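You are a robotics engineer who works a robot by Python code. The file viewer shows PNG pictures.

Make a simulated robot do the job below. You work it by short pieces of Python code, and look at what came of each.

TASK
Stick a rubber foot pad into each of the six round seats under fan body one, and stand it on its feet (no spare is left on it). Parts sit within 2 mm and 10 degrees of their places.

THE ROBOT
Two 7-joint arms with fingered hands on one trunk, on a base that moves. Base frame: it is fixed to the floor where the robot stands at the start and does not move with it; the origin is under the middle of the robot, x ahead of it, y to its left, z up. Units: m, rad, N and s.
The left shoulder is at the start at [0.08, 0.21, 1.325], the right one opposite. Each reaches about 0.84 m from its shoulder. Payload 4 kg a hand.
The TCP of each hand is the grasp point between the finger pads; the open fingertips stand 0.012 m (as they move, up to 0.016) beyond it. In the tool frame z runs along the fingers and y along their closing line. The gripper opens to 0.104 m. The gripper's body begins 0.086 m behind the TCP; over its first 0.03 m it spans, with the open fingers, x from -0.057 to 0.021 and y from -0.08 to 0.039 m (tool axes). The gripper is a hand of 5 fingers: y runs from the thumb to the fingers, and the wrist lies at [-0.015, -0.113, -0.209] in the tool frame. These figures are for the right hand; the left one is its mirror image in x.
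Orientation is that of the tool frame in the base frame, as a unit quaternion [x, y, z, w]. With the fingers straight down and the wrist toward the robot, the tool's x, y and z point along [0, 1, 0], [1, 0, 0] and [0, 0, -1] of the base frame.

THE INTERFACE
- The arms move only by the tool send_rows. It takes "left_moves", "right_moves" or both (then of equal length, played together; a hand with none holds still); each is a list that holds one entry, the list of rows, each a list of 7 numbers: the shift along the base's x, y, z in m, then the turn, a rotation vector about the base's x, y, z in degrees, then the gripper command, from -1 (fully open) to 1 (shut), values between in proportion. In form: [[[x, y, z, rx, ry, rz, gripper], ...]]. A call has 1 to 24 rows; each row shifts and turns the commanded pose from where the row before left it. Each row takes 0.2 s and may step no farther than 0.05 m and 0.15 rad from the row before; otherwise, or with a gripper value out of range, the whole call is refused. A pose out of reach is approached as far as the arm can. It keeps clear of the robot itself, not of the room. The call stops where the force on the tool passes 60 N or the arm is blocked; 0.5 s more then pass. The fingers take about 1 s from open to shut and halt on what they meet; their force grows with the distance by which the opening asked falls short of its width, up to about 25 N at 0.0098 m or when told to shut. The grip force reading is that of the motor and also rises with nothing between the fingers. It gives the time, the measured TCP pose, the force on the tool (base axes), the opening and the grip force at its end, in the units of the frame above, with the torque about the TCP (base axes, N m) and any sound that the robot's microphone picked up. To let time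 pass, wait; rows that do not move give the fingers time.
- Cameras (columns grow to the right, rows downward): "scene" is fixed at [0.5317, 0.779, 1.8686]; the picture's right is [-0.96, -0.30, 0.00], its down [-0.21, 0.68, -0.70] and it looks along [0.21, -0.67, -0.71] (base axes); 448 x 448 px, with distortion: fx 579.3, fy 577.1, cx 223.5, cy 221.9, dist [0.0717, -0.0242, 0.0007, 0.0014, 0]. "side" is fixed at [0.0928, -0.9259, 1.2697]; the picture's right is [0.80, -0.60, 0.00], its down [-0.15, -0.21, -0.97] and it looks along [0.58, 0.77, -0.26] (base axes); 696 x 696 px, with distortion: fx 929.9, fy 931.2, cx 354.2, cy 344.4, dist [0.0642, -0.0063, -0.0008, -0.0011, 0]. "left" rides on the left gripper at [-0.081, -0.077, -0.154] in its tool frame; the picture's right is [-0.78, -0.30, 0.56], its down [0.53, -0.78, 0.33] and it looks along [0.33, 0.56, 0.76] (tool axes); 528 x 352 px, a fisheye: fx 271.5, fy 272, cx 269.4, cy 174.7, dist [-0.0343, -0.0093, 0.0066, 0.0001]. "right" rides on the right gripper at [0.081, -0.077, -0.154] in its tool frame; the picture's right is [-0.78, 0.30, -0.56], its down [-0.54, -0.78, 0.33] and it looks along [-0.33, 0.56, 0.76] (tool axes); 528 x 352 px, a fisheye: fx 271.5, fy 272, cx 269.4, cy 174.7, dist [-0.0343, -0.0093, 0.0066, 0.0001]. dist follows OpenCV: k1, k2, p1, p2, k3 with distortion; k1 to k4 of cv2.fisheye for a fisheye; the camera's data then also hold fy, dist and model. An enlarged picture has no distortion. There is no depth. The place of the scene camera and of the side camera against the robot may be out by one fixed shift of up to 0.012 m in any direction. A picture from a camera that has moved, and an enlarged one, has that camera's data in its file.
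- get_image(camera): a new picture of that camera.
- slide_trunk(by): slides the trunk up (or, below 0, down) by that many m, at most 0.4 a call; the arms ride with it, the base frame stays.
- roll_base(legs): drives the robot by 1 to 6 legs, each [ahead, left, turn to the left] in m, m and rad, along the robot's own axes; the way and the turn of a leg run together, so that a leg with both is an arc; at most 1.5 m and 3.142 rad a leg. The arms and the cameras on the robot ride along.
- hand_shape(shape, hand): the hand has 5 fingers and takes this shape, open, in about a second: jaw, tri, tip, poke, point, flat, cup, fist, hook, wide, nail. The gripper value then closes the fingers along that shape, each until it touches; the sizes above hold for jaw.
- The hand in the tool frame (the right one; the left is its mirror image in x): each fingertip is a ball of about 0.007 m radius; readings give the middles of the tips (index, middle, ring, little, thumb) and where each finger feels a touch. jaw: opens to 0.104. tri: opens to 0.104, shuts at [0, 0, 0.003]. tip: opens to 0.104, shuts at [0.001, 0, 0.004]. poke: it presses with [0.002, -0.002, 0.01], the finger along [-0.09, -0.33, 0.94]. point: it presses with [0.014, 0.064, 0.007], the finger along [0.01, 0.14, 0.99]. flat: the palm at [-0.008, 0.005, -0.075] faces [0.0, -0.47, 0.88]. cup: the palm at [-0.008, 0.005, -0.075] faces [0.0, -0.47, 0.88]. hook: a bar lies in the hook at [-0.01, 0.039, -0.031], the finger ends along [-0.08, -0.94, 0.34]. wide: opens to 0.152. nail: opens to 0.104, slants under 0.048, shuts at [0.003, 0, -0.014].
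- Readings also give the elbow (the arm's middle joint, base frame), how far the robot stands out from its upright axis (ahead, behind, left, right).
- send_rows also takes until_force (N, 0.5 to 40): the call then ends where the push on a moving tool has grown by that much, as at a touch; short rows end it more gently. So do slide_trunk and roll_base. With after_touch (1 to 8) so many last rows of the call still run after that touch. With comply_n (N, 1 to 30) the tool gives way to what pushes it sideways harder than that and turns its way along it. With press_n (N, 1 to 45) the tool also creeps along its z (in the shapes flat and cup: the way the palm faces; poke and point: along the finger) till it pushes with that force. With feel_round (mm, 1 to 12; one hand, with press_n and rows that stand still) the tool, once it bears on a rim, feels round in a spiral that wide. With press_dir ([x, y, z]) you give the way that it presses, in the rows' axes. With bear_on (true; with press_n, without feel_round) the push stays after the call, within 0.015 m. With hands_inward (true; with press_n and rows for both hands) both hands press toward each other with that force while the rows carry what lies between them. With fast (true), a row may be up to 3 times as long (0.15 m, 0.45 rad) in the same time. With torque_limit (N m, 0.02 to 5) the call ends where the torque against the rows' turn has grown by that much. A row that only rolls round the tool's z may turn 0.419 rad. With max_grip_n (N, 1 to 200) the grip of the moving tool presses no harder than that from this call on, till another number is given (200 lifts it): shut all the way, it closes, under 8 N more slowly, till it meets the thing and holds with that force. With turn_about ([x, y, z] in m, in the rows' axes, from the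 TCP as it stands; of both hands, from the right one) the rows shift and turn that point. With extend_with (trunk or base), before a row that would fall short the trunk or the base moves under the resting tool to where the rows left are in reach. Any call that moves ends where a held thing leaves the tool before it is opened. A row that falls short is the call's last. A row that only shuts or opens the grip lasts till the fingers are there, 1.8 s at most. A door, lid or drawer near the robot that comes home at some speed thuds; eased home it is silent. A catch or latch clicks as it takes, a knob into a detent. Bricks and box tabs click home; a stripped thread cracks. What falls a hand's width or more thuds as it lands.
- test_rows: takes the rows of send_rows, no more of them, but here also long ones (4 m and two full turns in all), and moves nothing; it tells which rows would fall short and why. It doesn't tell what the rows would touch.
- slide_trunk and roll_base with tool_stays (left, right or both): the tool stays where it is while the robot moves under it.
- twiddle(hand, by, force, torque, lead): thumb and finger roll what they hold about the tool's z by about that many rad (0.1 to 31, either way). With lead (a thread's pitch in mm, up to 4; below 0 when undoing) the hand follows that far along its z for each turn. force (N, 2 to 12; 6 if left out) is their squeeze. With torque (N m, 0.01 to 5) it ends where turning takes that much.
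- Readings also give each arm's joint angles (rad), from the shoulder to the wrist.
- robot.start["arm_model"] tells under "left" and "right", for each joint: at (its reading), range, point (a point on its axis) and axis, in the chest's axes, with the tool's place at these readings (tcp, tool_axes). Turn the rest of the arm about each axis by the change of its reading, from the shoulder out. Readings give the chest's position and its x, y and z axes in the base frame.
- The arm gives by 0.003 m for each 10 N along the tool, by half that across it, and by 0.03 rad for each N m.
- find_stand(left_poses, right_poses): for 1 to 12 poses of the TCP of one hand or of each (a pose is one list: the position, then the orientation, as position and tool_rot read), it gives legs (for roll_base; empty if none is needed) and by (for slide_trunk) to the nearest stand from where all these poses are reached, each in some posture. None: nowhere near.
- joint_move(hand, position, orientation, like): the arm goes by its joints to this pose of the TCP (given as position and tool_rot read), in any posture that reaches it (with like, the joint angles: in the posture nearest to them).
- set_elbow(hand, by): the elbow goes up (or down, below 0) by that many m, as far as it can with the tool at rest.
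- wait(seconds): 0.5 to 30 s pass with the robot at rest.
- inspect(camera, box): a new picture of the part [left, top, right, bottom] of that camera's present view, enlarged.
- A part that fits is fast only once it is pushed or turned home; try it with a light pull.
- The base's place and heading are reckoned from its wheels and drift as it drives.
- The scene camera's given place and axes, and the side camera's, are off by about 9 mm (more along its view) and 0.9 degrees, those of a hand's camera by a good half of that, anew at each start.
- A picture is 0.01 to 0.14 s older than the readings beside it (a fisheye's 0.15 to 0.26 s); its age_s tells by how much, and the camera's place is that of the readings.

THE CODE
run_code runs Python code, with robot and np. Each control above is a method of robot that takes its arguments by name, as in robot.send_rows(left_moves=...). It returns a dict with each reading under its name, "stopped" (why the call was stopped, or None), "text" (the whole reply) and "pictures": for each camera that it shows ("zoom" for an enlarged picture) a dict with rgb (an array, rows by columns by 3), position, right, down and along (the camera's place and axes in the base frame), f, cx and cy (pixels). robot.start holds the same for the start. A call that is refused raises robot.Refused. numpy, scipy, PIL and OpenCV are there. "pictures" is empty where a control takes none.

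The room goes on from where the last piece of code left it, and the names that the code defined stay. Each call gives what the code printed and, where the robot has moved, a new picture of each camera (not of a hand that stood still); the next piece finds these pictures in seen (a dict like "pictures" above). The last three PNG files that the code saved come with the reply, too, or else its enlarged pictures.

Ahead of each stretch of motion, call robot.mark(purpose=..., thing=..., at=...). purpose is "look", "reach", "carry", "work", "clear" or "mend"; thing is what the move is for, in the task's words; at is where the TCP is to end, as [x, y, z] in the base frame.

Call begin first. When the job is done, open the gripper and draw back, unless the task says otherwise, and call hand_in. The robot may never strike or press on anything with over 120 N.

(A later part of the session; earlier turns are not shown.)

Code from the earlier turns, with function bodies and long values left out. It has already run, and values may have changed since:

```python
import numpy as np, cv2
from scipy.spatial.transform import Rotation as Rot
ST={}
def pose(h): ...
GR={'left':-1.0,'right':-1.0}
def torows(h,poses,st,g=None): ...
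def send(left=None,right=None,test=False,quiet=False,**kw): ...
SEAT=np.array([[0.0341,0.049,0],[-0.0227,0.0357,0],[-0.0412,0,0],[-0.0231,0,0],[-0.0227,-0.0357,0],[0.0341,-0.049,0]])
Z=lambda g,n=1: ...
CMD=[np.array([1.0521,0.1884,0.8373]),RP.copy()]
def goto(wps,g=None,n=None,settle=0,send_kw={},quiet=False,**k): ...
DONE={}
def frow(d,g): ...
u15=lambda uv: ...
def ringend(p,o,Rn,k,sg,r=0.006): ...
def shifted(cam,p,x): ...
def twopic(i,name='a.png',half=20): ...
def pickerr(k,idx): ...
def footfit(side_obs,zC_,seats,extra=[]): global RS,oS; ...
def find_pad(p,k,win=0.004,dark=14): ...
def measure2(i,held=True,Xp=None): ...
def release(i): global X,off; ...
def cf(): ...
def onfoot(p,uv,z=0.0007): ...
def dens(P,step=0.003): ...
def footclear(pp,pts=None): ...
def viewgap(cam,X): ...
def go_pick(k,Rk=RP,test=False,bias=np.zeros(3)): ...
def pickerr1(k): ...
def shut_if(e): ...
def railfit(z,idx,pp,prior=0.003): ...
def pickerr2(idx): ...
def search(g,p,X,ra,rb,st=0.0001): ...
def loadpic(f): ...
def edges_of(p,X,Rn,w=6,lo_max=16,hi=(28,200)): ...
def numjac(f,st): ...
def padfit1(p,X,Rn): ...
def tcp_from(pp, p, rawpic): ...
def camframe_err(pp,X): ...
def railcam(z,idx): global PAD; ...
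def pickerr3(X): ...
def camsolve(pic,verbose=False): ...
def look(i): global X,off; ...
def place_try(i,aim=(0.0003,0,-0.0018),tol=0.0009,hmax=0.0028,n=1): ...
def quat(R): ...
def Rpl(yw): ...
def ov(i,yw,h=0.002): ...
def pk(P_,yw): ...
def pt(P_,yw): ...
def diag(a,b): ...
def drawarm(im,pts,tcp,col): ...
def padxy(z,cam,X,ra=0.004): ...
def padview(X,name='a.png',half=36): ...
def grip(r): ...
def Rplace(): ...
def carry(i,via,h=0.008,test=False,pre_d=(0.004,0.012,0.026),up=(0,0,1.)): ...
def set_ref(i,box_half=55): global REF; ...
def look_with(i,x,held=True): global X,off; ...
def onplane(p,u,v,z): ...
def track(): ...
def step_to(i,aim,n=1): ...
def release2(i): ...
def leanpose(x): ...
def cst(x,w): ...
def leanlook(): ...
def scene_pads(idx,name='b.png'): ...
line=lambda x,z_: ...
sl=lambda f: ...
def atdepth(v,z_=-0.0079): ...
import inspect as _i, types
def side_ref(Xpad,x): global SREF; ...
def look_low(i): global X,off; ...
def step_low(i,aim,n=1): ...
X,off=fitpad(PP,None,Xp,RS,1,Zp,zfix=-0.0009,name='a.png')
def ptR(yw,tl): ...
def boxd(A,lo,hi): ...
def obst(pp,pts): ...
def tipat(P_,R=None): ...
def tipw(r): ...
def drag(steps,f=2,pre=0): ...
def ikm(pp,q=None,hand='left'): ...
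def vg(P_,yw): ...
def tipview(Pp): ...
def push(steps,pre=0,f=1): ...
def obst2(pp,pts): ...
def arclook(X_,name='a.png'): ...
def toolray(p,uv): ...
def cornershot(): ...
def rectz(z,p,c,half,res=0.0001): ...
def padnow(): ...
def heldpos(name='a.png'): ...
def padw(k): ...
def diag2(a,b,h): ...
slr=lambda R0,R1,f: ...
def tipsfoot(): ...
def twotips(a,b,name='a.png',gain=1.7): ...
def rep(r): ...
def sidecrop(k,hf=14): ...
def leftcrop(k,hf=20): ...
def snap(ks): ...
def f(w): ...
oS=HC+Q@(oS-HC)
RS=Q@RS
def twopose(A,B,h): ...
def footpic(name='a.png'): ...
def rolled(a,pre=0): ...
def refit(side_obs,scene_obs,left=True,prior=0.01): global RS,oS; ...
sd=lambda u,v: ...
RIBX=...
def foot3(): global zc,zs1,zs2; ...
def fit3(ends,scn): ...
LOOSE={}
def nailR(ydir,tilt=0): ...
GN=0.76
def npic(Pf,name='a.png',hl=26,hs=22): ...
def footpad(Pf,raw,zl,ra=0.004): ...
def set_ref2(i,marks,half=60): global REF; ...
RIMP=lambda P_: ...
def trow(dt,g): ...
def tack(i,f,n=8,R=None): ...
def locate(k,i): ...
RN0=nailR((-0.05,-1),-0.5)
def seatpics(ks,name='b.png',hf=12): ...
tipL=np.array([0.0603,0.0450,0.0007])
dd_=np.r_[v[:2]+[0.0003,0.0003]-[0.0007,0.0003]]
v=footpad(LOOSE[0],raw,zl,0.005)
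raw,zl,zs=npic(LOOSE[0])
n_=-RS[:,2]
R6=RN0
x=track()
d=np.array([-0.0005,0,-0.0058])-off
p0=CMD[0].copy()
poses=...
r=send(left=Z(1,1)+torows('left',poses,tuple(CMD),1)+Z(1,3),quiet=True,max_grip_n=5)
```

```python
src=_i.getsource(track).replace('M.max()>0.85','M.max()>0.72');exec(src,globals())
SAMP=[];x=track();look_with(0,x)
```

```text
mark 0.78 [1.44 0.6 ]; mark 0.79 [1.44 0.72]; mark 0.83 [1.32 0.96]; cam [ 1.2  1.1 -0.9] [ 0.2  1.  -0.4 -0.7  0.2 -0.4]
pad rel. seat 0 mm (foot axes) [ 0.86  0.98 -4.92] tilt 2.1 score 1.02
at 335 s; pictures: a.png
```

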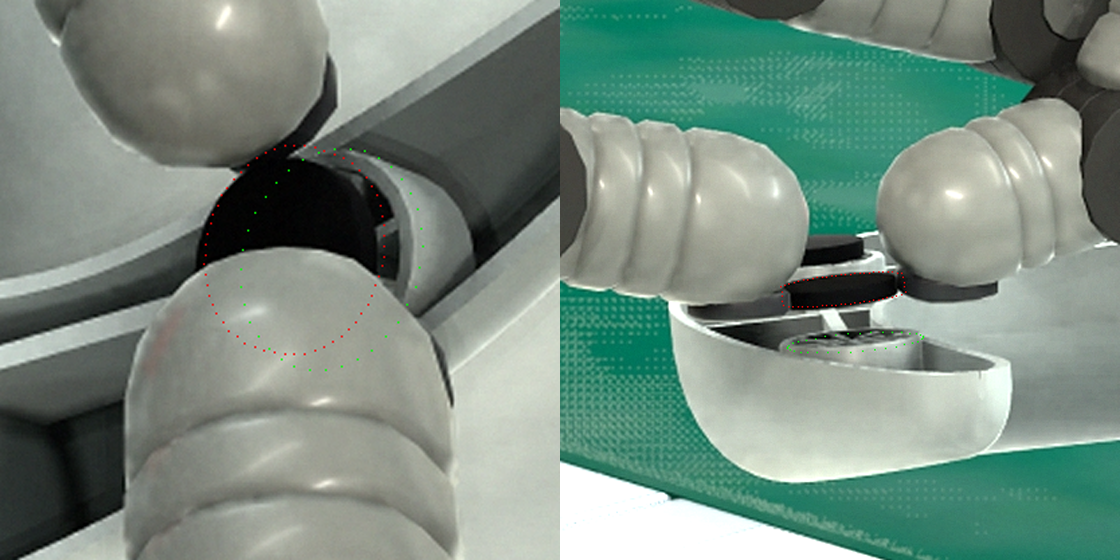

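```python
land=step_to(0,(0.0003,0.0001,-0.0026),n=2)
```

```text
step mm [-0.6 -0.9  2.3]
F [0.0, -0.17, -0.03] 0.0081 5.6
mark 0.77 [0.84 1.68]; mark 0.78 [0.84 1.68]; mark 0.82 [1.2  2.04]; cam [0.9 0.2 0.3] [-0.1  0.1  0.1  0.1 -0.1 -0.3]
pad rel. seat 0 mm (foot axes) [-0.14  0.16 -2.64] tilt 1.8 score 0.96
would land [-0.7  0.3]
at 336 s; pictures: scene, side, a.png
```

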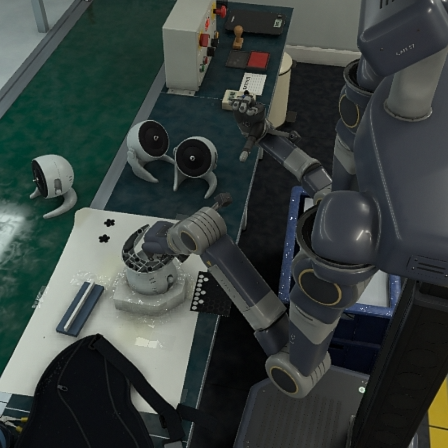

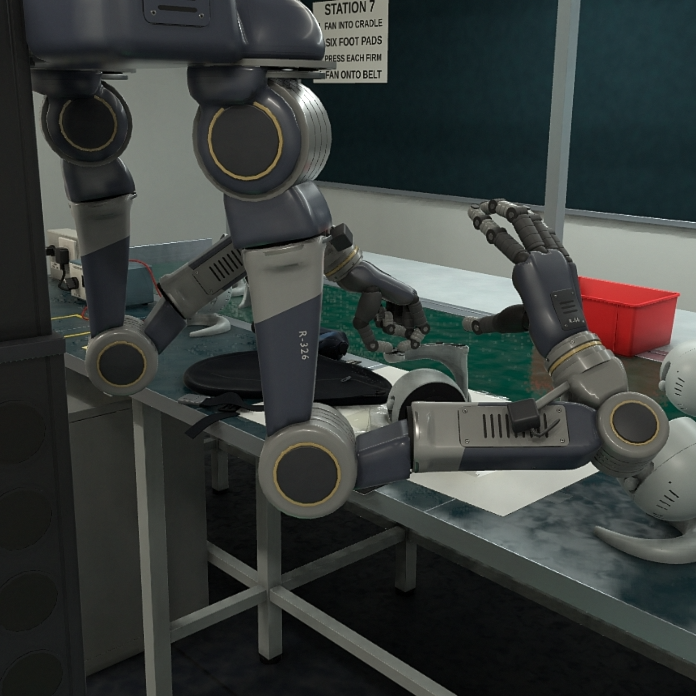

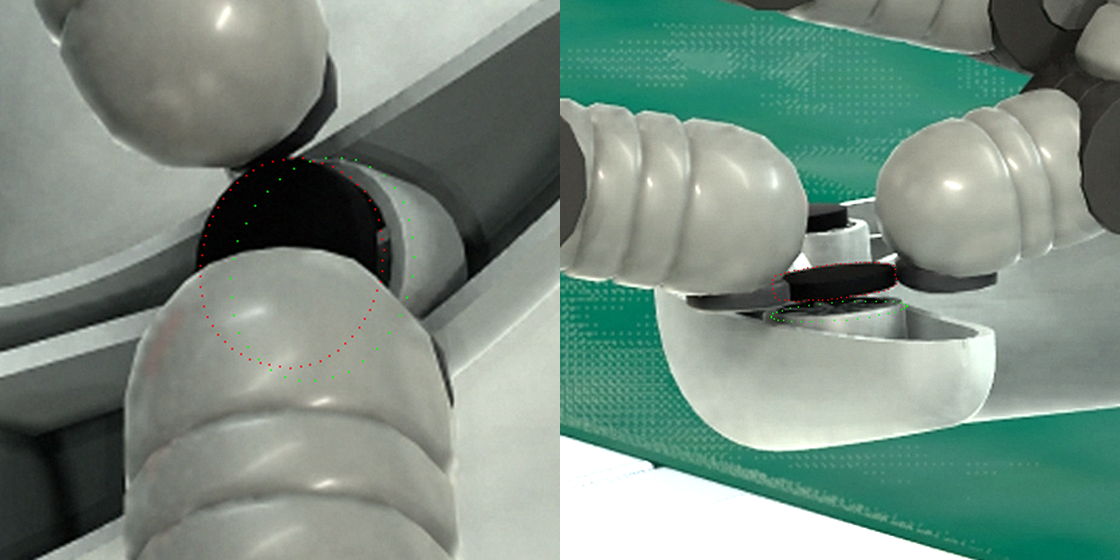

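```python
r=send(left=Z(0.65,3),quiet=True);look_with(0,track(),held=False)
```

```text
mark 0.78 [1.32 1.92]; mark 0.8 [1.32 1.92]; mark 0.88 [1.68 2.28]; cam [1.2 0.5 0.1] [-0.1  0.1  0.1  0.1 -0.  -0.3]
pad rel. seat 0 mm (foot axes) [-0.96 -0.31 -1.15] tilt 0.4 score 1.71
at 338 s; pictures: scene, left, side, b.png
```

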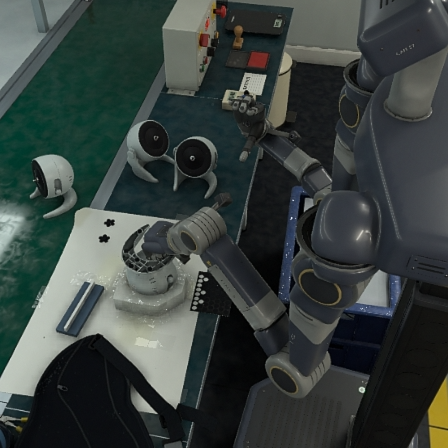

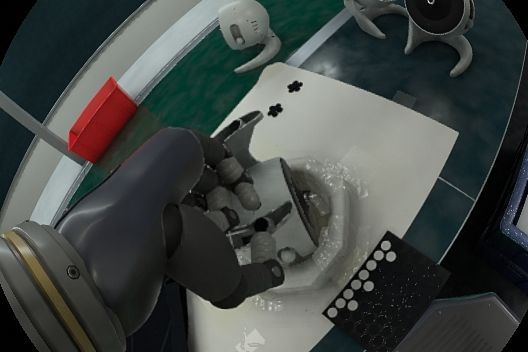

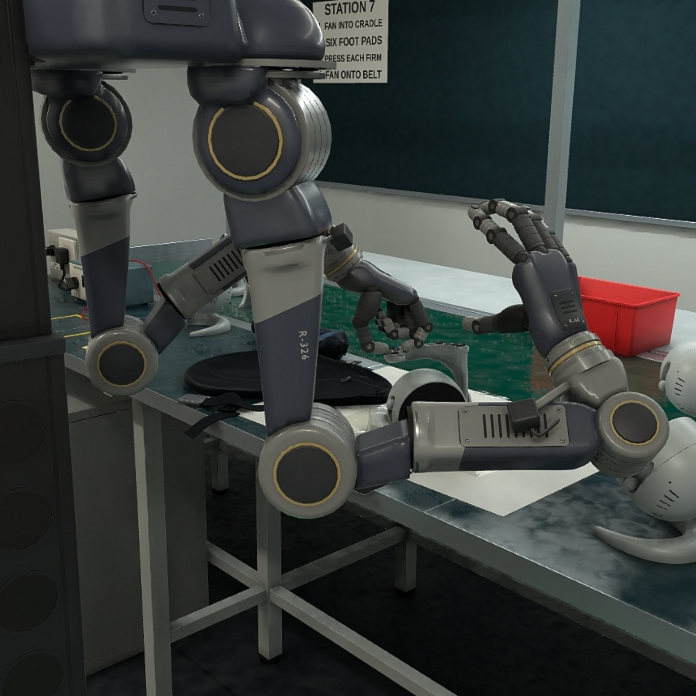

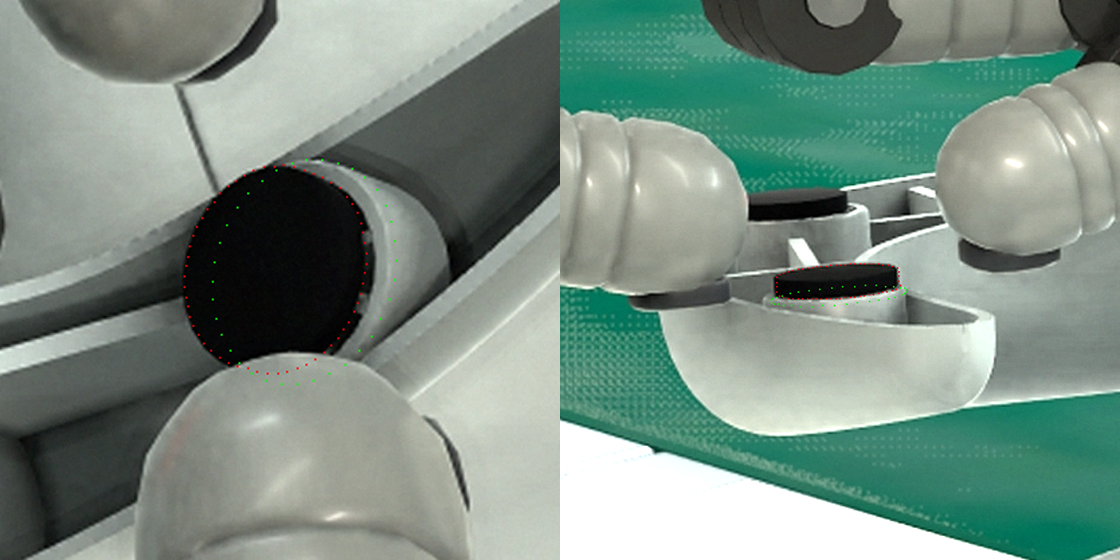

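```python
DONE[0]=np.array([-0.0006,-0.0004,-0.001]);DONE[1]=np.array([-0.0004,0.001,-0.001]);DONE[4]=np.array([0.0005,0.0005,-0.001]);DONE[5]=np.array([-0.0006,0.0005,-0.001])
GD=-0.6
tp,tR=diag2(0,4,0.006);q0=np.array(ST['left_joint angles']);chest=np.array(ST['chest position']);print(np.linalg.norm(padw(0)-padw(4)),np.round(ikm((tp,tR))[:2],3))
n_=-RS[:,2];p0,R0=CMD[0].copy(),CMD[1];top=tp+n_*0.012
poses=[(p0+n_*0.005,R0),(p0+n_*0.017,R0)]+[((p0+n_*0.032)*(1-f)+top*f,slr(R0,tR,f)) for f in(0.1,0.3,0.55,0.8,1)]+[(top-n_*0.007,tR),(tp,tR)]
print([round(float((q[0]-oS)@n_)*1e3) for q in poses],np.degrees(Rot.from_matrix(tR@R0.T).magnitude()))
gs=[0.65,0.65,0.3,-0.2,GD,GD,GD,GD,GD]
robot.mark(purpose='reach',thing='rubber foot pads in seats 0 and 4',at=[float(a) for a in diag2(0,4,0)[0]])
r=send(left=torows('left',poses,tuple(CMD),gs)+Z(GD,3),quiet=True,max_grip_n=200);CMD[0],CMD[1]=tp,tR
print(r['stopped'],r['left_opening'],np.round((tipsfoot()-SEAT[[0,4]])*1e3,1));twotips(0,4)
```

```text
0.10062271115409277 [0.    0.336]
[0, 12, 28, 29, 29, 30, 31, 24, 19] 30.75266595382187
None 0.0836 [[ -2.1  -3.3 -14.9]
 [ -0.4  -1.6 -15. ]]
at 341 s; pictures: scene, left, side, a.png
```

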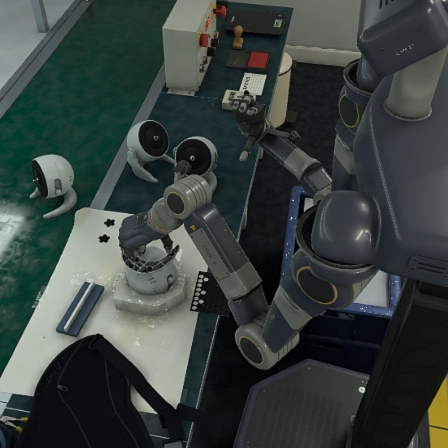

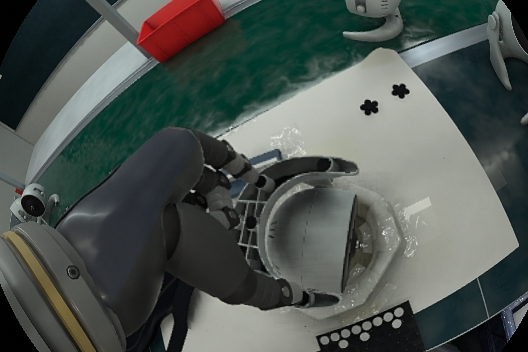

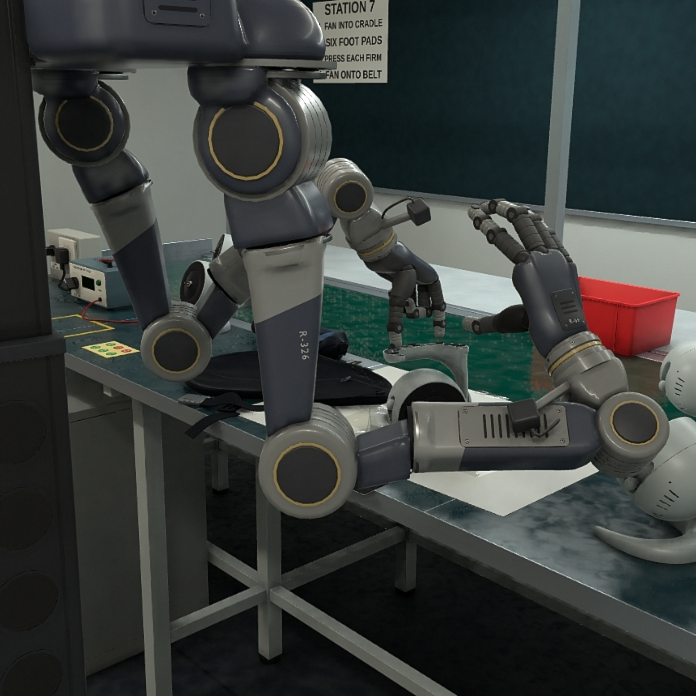

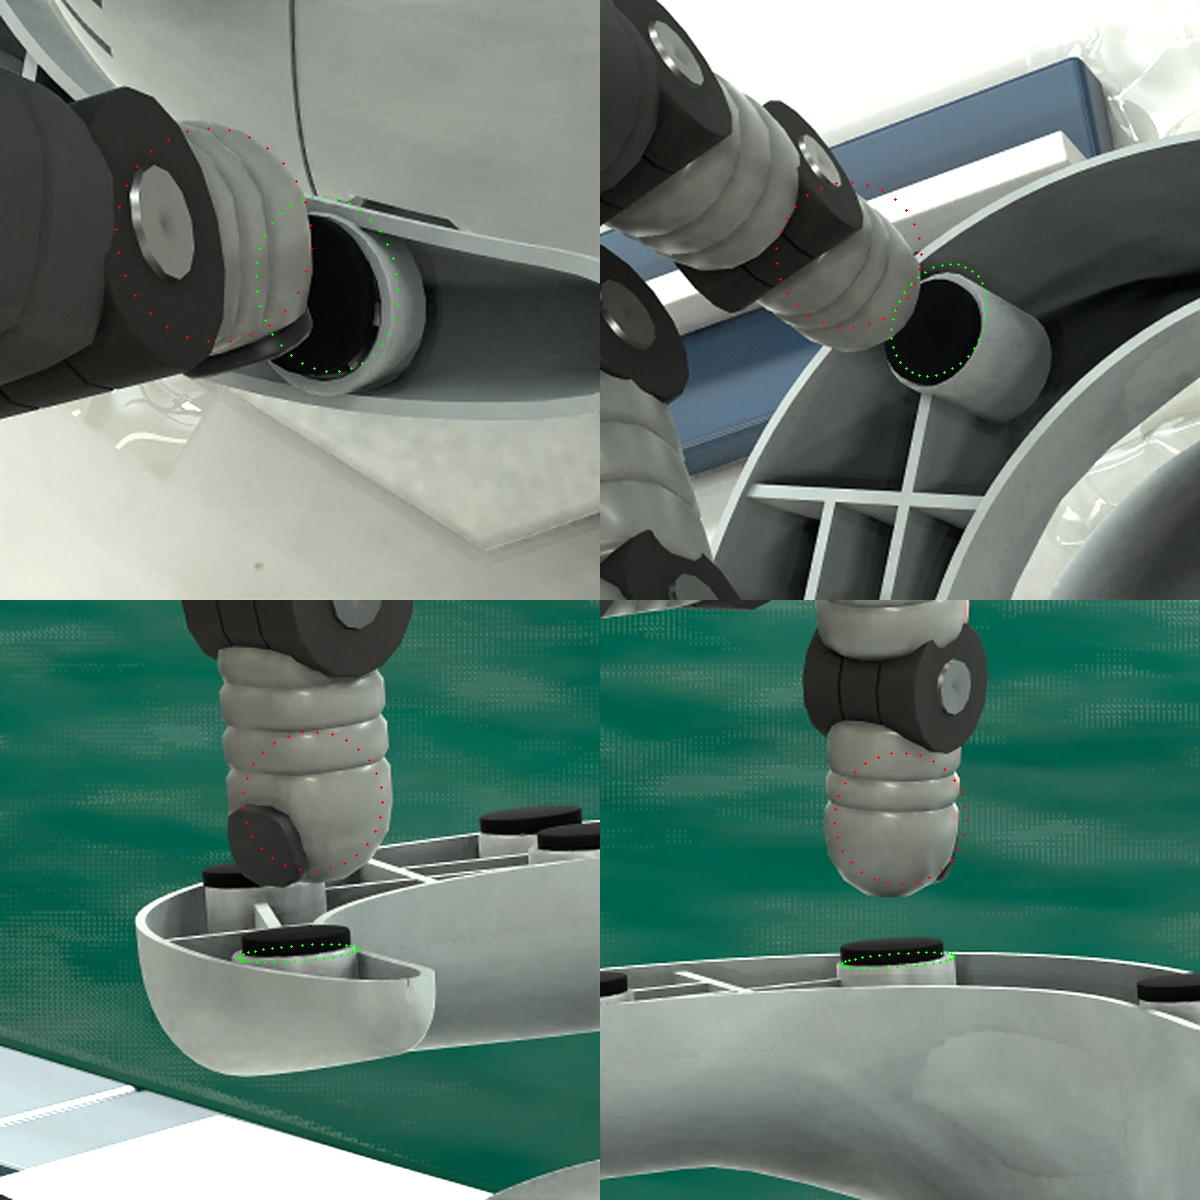

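```python
GD=-0.535;robot.mark(purpose='work',thing='rubber foot pads in seats 0 and 4',at=[float(a) for a in diag2(0,4,0)[0]])
sh=CMD[1]@np.array([0,-0.0027,0]);p0=CMD[0].copy()
poses=[(p0+sh*0.7-n_*0.0008,CMD[1]),(p0+sh-n_*0.002,CMD[1]),(p0+sh-n_*0.0035,CMD[1])]
r=send(left=torows('left',poses,tuple(CMD),GD),quiet=True);CMD[0]=poses[-1][0]
r=send(left=Z(GD,6),press_n=6,bear_on=True,quiet=True);rep(r);print(np.round(np.array([SEAT[k]+DONE[k] for k in(4,0)])*1e3,1));twotips(0,4)
```

```text
None F foot [ 0.3  0.2 -4.6] torque tool [ 0.05 -0.03 -0.04] open 0.0753 tcp foot [  7.    8.9 -11.7]
  touch foot [-19.5 -36.2  -1.7]
  touch foot [38.  51.3 -1.8]
[[-22.2 -35.2  -1. ]
 [ 33.5  48.6  -1. ]]
at 343 s; pictures: scene, left, side, a.png
```

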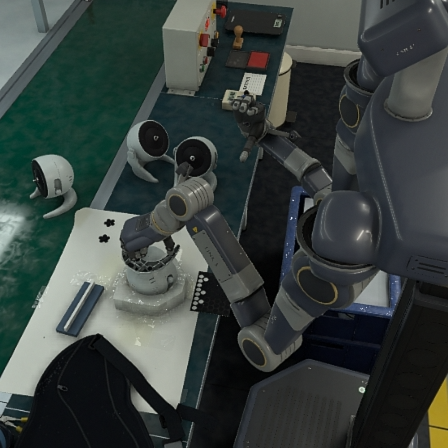

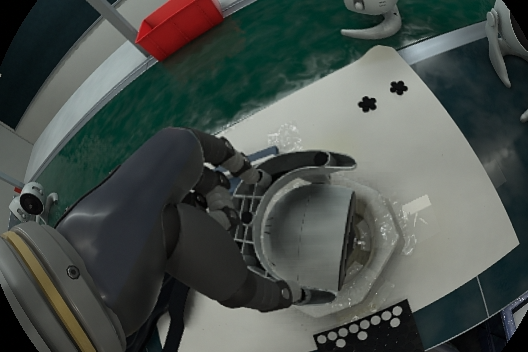

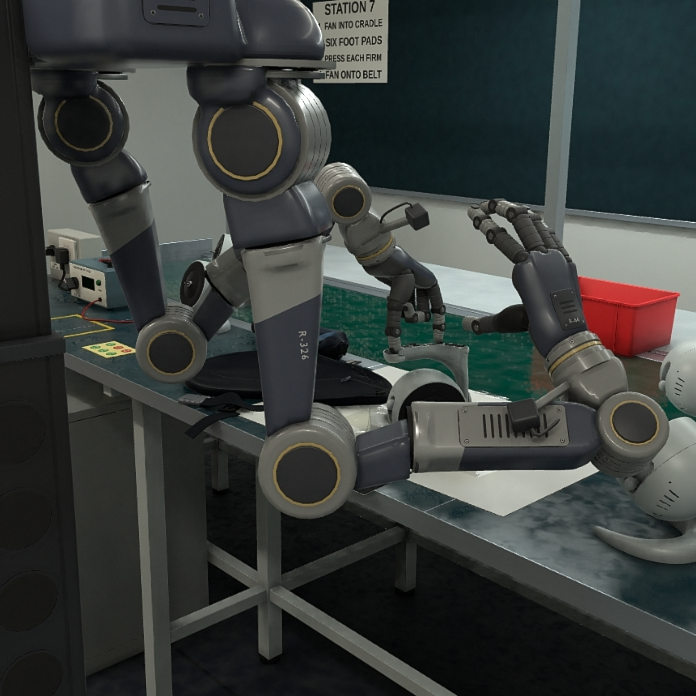

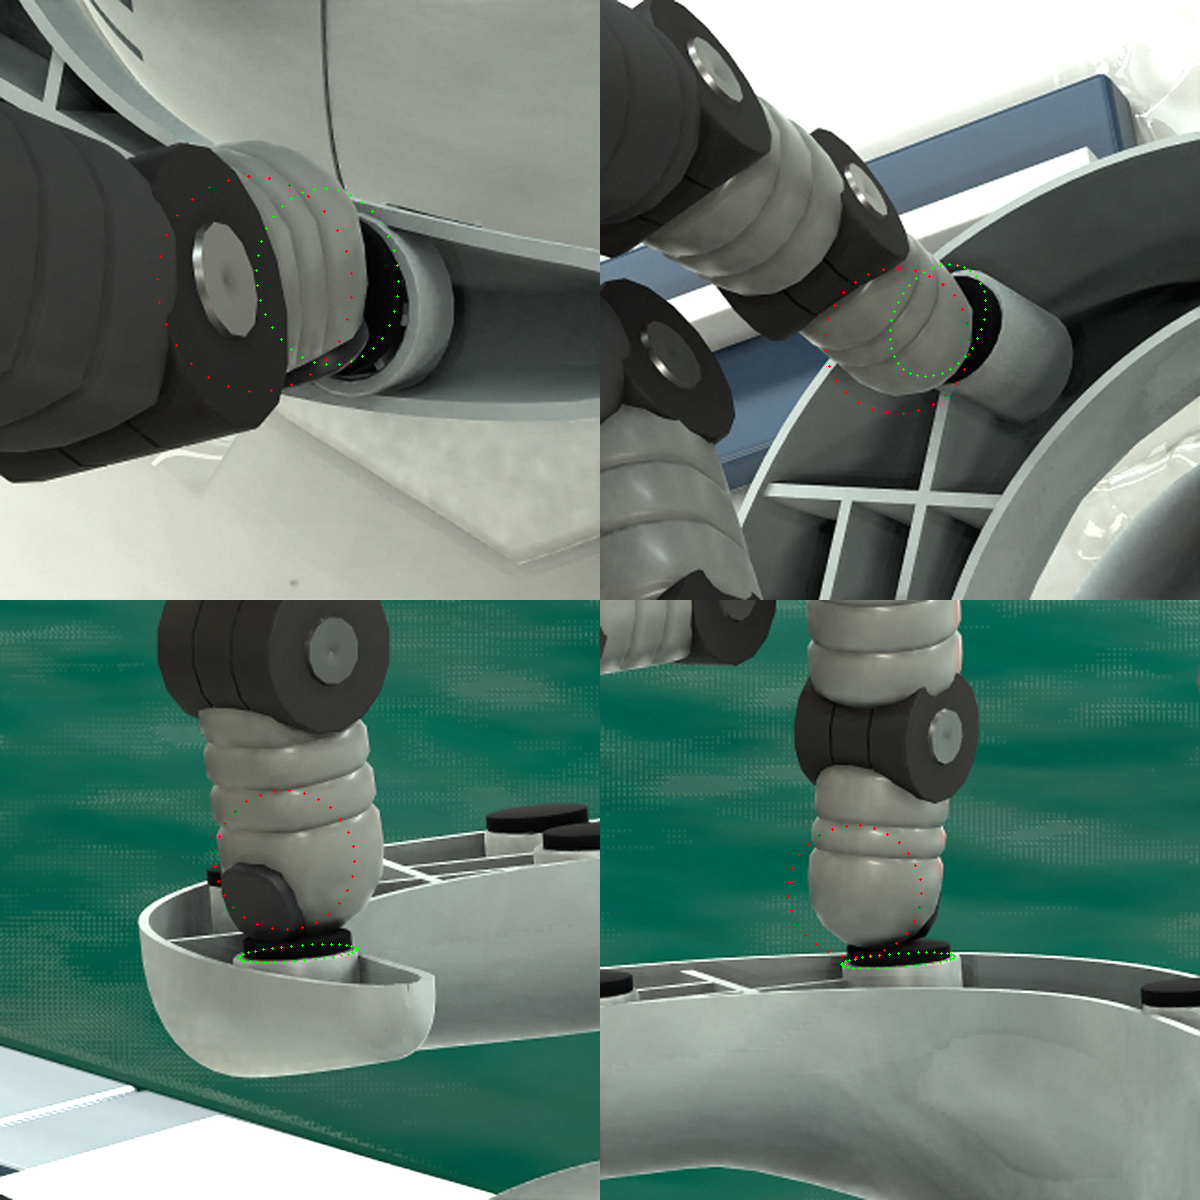

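```python
import inspect as _ins
import dis
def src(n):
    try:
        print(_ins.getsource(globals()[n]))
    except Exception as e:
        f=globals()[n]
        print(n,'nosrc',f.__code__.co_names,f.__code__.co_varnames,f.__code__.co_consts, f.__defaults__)
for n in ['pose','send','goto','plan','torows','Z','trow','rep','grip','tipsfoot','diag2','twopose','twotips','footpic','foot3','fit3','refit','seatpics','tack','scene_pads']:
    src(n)
```

```text
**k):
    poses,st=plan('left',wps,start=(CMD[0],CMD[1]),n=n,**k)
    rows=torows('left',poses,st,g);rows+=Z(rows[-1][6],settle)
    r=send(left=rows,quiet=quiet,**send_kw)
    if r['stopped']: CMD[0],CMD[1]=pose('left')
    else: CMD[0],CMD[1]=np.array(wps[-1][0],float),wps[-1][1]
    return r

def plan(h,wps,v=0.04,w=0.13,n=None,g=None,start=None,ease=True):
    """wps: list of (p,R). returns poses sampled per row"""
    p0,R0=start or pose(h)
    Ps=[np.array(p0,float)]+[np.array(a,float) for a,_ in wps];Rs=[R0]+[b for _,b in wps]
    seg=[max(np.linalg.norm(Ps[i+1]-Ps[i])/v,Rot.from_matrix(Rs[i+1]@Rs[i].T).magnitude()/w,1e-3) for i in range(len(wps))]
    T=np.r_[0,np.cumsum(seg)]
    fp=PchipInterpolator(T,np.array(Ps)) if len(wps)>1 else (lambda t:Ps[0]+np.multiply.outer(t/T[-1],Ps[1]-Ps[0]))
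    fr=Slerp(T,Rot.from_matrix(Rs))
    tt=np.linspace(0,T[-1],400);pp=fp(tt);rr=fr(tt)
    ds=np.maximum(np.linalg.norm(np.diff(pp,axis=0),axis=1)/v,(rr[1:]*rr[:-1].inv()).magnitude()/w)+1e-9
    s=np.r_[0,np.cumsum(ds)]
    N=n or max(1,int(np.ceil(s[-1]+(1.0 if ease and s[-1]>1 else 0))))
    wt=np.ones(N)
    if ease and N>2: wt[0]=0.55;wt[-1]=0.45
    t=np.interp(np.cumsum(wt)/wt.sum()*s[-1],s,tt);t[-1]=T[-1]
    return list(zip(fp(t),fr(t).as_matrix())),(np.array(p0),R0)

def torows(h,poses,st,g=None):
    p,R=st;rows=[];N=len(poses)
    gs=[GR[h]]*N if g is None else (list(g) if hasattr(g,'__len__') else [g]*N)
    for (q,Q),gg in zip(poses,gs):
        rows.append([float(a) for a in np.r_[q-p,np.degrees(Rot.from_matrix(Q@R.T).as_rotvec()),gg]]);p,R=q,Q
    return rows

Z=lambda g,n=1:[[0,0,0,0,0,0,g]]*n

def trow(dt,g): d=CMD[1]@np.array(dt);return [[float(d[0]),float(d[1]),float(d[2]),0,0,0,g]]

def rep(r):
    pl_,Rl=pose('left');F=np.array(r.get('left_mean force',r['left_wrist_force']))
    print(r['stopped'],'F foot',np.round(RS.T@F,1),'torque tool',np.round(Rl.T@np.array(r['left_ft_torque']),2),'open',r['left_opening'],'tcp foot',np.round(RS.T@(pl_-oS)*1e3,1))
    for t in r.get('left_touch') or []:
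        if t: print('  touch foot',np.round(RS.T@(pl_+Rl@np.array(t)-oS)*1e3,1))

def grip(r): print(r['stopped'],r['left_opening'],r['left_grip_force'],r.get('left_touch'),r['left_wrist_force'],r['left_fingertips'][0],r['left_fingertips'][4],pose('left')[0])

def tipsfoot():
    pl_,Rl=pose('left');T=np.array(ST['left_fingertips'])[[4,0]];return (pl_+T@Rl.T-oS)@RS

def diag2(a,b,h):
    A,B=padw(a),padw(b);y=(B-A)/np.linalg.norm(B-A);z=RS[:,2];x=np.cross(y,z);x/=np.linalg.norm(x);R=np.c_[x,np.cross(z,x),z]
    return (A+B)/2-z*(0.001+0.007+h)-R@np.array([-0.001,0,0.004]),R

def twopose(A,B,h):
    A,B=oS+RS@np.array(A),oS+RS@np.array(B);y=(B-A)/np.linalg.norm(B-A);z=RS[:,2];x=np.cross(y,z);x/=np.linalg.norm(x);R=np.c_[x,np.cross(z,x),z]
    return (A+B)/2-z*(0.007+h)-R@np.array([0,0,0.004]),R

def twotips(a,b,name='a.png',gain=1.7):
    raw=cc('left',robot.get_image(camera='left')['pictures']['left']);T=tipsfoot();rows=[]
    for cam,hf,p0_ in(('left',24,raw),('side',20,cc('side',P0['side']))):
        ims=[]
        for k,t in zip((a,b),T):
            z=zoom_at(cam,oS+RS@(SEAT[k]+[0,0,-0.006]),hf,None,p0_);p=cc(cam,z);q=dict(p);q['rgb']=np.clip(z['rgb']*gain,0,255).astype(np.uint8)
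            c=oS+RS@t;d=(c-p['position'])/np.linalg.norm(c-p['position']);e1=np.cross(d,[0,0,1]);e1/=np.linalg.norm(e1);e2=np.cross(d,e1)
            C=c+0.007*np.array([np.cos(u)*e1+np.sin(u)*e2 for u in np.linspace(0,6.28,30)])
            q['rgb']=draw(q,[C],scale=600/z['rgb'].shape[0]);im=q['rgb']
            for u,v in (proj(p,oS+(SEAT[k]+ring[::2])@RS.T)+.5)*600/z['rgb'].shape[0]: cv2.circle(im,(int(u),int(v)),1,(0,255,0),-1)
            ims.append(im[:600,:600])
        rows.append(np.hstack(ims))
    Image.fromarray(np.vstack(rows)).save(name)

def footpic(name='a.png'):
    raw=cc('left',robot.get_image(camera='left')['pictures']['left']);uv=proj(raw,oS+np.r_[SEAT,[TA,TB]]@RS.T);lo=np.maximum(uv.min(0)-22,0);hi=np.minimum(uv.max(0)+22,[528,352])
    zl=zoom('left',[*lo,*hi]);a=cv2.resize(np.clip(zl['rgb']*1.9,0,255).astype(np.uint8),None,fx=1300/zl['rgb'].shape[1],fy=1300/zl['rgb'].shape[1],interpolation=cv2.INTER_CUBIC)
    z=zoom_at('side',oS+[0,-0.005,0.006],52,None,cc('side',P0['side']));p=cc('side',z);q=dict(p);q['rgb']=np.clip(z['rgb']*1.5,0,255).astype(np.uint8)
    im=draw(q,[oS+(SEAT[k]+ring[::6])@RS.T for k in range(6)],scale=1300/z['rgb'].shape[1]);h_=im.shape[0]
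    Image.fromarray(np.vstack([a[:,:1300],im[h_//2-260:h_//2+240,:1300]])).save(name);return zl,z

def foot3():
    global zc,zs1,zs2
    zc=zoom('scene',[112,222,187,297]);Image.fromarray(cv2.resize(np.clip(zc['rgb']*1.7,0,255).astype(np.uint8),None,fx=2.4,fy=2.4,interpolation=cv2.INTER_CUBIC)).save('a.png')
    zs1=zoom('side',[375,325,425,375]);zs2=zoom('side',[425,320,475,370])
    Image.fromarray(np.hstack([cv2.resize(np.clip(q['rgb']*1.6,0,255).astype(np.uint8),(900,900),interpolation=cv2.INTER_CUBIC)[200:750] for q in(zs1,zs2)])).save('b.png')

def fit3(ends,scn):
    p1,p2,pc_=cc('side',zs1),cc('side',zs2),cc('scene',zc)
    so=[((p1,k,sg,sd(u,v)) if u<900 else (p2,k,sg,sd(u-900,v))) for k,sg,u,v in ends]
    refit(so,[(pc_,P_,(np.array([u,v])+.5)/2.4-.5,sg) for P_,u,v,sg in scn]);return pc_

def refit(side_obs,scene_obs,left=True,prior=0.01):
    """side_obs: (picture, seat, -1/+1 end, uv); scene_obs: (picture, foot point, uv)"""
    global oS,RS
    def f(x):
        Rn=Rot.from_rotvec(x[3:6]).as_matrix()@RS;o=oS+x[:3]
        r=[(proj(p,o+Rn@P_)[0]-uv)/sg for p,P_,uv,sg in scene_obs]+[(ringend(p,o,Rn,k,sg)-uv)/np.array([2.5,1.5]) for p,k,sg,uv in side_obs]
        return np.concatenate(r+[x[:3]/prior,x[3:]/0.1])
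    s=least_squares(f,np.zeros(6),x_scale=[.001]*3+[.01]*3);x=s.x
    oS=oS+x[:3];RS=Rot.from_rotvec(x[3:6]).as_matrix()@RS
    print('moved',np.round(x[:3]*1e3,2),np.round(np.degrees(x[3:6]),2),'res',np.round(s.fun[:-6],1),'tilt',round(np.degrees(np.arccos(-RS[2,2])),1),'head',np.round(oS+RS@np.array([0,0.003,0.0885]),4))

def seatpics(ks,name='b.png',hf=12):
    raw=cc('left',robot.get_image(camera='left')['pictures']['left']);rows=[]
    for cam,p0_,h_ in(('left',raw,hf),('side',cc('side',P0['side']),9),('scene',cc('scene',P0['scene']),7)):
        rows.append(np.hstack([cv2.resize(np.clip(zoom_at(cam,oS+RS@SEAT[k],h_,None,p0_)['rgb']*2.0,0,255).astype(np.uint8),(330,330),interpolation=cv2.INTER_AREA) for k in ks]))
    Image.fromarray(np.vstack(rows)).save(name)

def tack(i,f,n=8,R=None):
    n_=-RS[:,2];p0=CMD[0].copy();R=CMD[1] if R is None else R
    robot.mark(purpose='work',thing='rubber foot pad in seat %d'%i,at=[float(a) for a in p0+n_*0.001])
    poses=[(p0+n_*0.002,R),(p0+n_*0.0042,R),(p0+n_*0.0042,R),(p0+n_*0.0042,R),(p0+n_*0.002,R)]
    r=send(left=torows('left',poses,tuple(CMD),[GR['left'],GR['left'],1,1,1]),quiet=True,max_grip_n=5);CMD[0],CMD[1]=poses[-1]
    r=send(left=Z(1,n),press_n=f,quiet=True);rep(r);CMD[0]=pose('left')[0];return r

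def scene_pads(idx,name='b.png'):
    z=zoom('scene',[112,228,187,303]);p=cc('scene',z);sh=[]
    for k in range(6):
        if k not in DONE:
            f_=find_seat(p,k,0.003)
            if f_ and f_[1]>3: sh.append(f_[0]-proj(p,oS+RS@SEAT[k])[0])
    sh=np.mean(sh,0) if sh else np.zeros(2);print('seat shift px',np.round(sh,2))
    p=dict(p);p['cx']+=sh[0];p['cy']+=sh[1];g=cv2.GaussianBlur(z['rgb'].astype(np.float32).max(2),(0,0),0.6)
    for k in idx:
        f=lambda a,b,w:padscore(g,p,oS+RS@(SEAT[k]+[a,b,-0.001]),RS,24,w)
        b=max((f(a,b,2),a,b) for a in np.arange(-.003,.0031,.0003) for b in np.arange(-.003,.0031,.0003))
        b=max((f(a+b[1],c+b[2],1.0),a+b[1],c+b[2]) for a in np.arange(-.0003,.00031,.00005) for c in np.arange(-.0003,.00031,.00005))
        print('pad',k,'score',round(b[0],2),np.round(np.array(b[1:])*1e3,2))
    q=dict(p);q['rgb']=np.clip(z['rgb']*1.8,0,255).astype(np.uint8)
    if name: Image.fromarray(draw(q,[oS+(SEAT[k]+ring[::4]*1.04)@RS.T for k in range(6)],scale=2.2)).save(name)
at 343 s; pictures: none, as the robot has not moved
```

```python
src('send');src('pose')
twotips(0,4)
print(tipsfoot()*1e3, GR, GD)
footpic('b.png')
```

```text
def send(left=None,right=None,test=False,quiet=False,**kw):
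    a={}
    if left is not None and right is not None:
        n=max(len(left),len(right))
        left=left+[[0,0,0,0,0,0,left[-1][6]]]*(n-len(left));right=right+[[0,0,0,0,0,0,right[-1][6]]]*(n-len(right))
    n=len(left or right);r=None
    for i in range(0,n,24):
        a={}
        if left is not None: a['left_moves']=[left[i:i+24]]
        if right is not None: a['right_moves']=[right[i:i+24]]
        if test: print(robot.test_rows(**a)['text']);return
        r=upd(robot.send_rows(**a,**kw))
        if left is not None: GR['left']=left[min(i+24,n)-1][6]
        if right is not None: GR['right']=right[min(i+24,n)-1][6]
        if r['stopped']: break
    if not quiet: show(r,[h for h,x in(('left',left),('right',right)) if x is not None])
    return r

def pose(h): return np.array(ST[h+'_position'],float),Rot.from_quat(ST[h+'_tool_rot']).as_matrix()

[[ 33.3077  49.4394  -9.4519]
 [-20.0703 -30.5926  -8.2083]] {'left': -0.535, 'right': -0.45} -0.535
at 343 s; pictures: a.png, b.png
```

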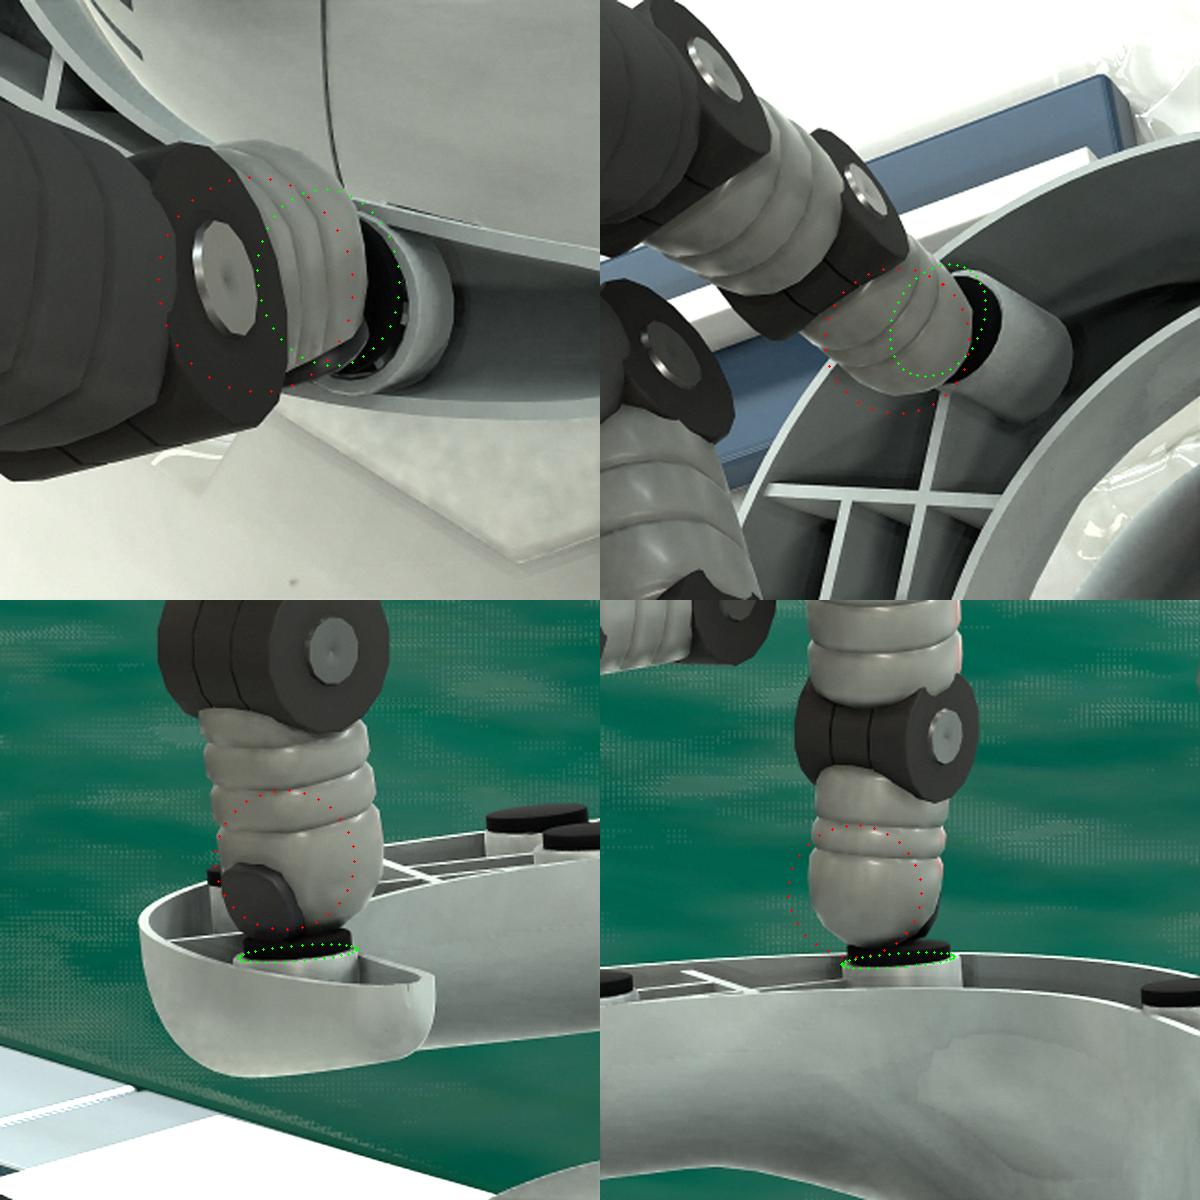

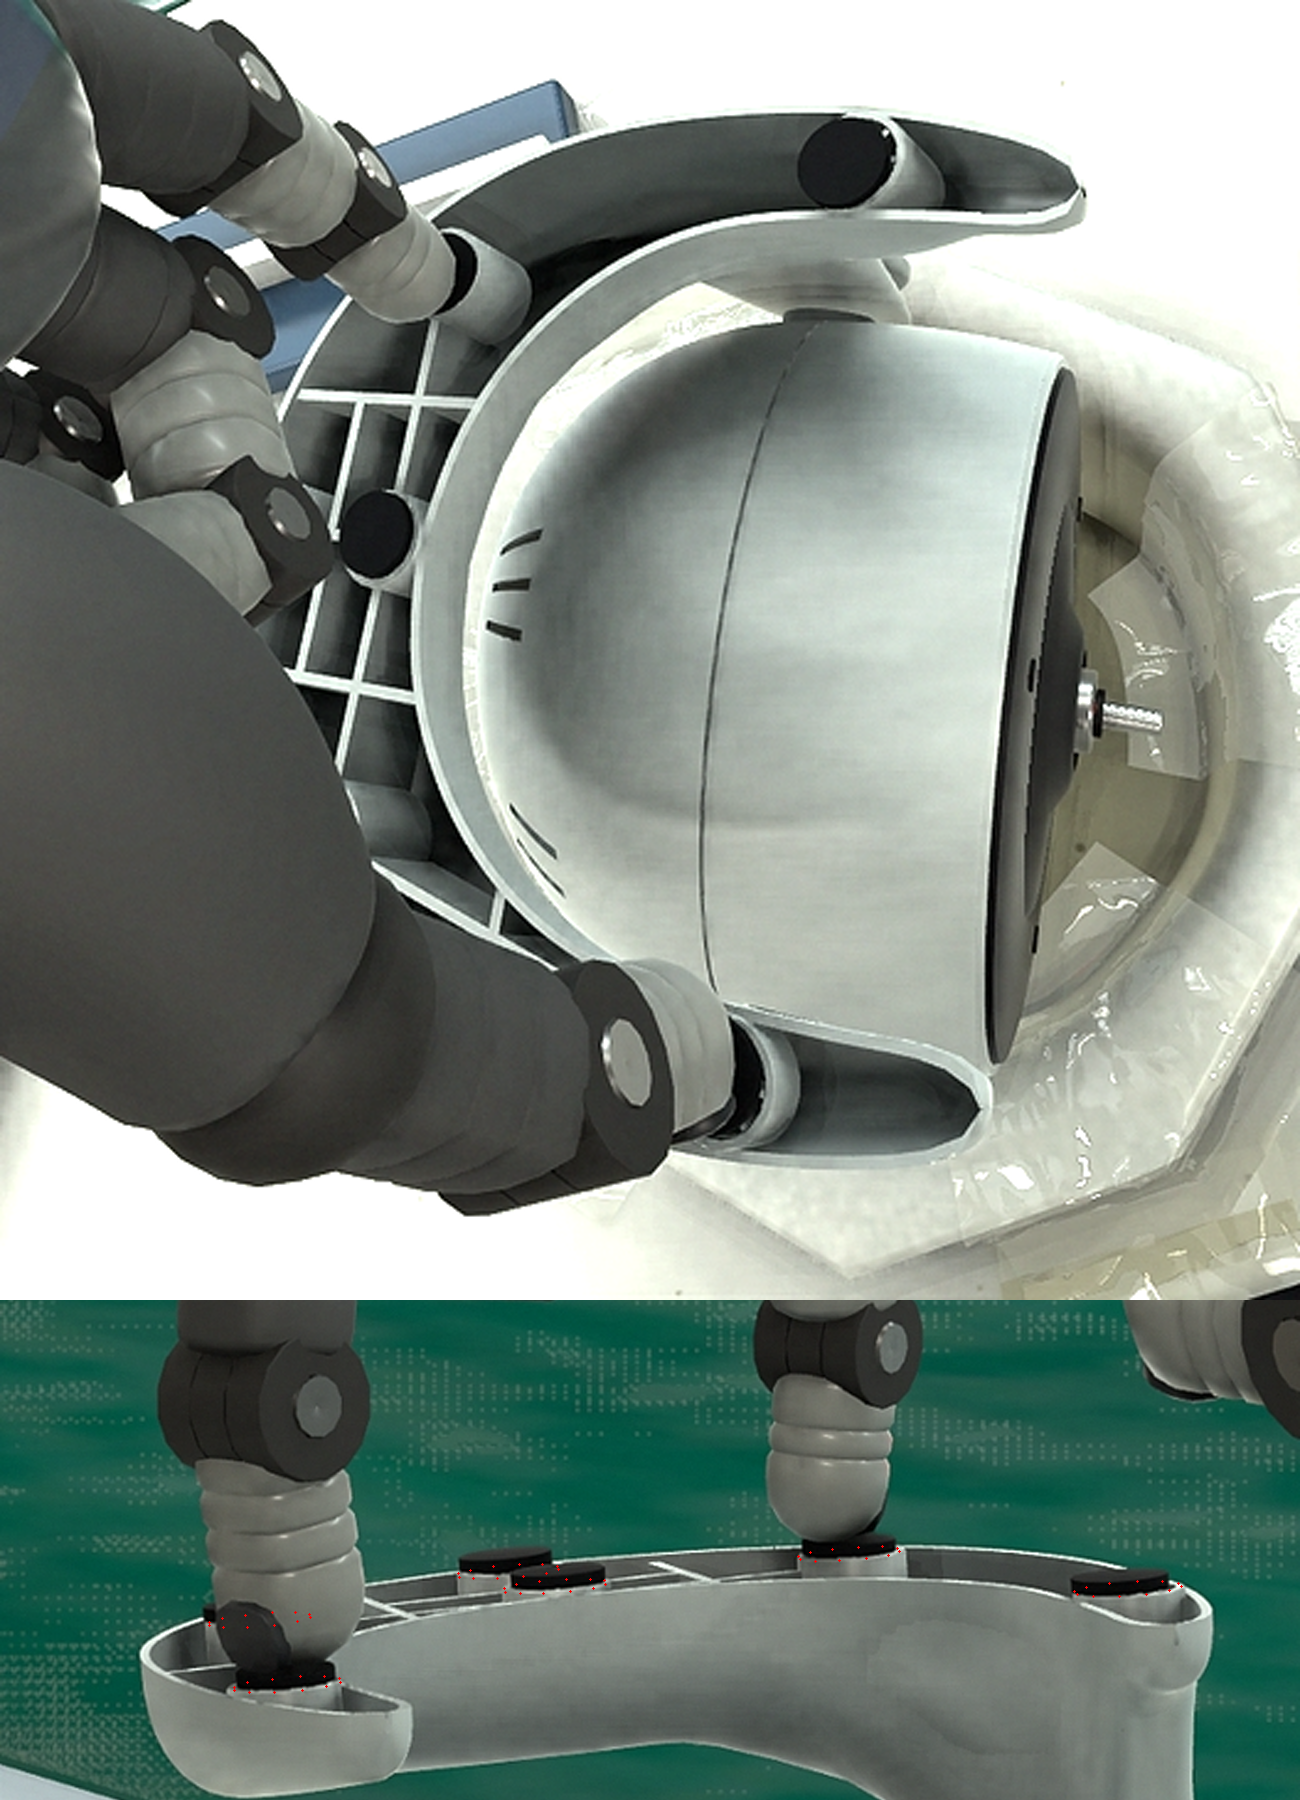

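```python
robot.mark(purpose='work',thing='rubber foot pads in seats 0 and 4',at=[float(a) for a in pose('left')[0]])
r=send(left=Z(GD,8),press_n=20,bear_on=True,quiet=True);rep(r);print(r['text'][:900])
twotips(0,4);print(tipsfoot()*1e3)
footpic('b.png')
```

```text
None F foot [  2.2   1.1 -18.1] torque tool [ 0.09 -0.06  0.08] open 0.0763 tcp foot [  6.9   7.2 -11.8]
  touch foot [-20.1 -38.   -2.5]
  touch foot [36.4 52.4 -1.4]
clock: 345.3
left_position: [0.9144, 0.0331, 0.9321]
left_tool_rot: [0.636, 0.767, -0.068, 0.056]
left_wrist_force: [-2.6, 2.1, 19.0]
left_mean force: [-1.61, 1.45, 18.11]
left_still pressing with: 20
left_ft_torque: [-0.08, 0.06, -0.09]
left_opening: 0.0763
left_grip_force: 0.0
left_shape: nail
left_fingertips: [[-0.0006, 0.0463, 0.0037], [0.0098, -0.004, -0.0468], [0.0253, -0.0066, -0.0545], [0.0359, -0.0083, -0.0619], [0.0001, -0.0487, 0.0032]]
left_touch: [[-0.0022, 0.0525, 0.0099], -, -, -, [0.0002, -0.0541, 0.0098]]
left_joint angles: [-0.387, 0.375, -0.131, 1.845, -0.229, -1.642, 0.689]
left_elbow: [0.6054, 0.1884, 0.9446]
right_position: [0.7715, -0.2178, 1.0891]
right_tool_rot: [0.0, 0.672, 0.741, 0.02]
right_wrist_force: [0.9, -0.1, -0.2]
right_mean force: [-0.17, 0.08, -0.12]
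right_ft_torque: [0.03, -0.02, 0.0]
right_opening: 0.1084
right_grip_force: 0.1
right_shape: wide
righ
[[ 33.5331  47.9522  -8.0394]
 [-18.0543 -31.8237  -8.5715]]
at 345 s; pictures: scene, side, a.png, b.png
```

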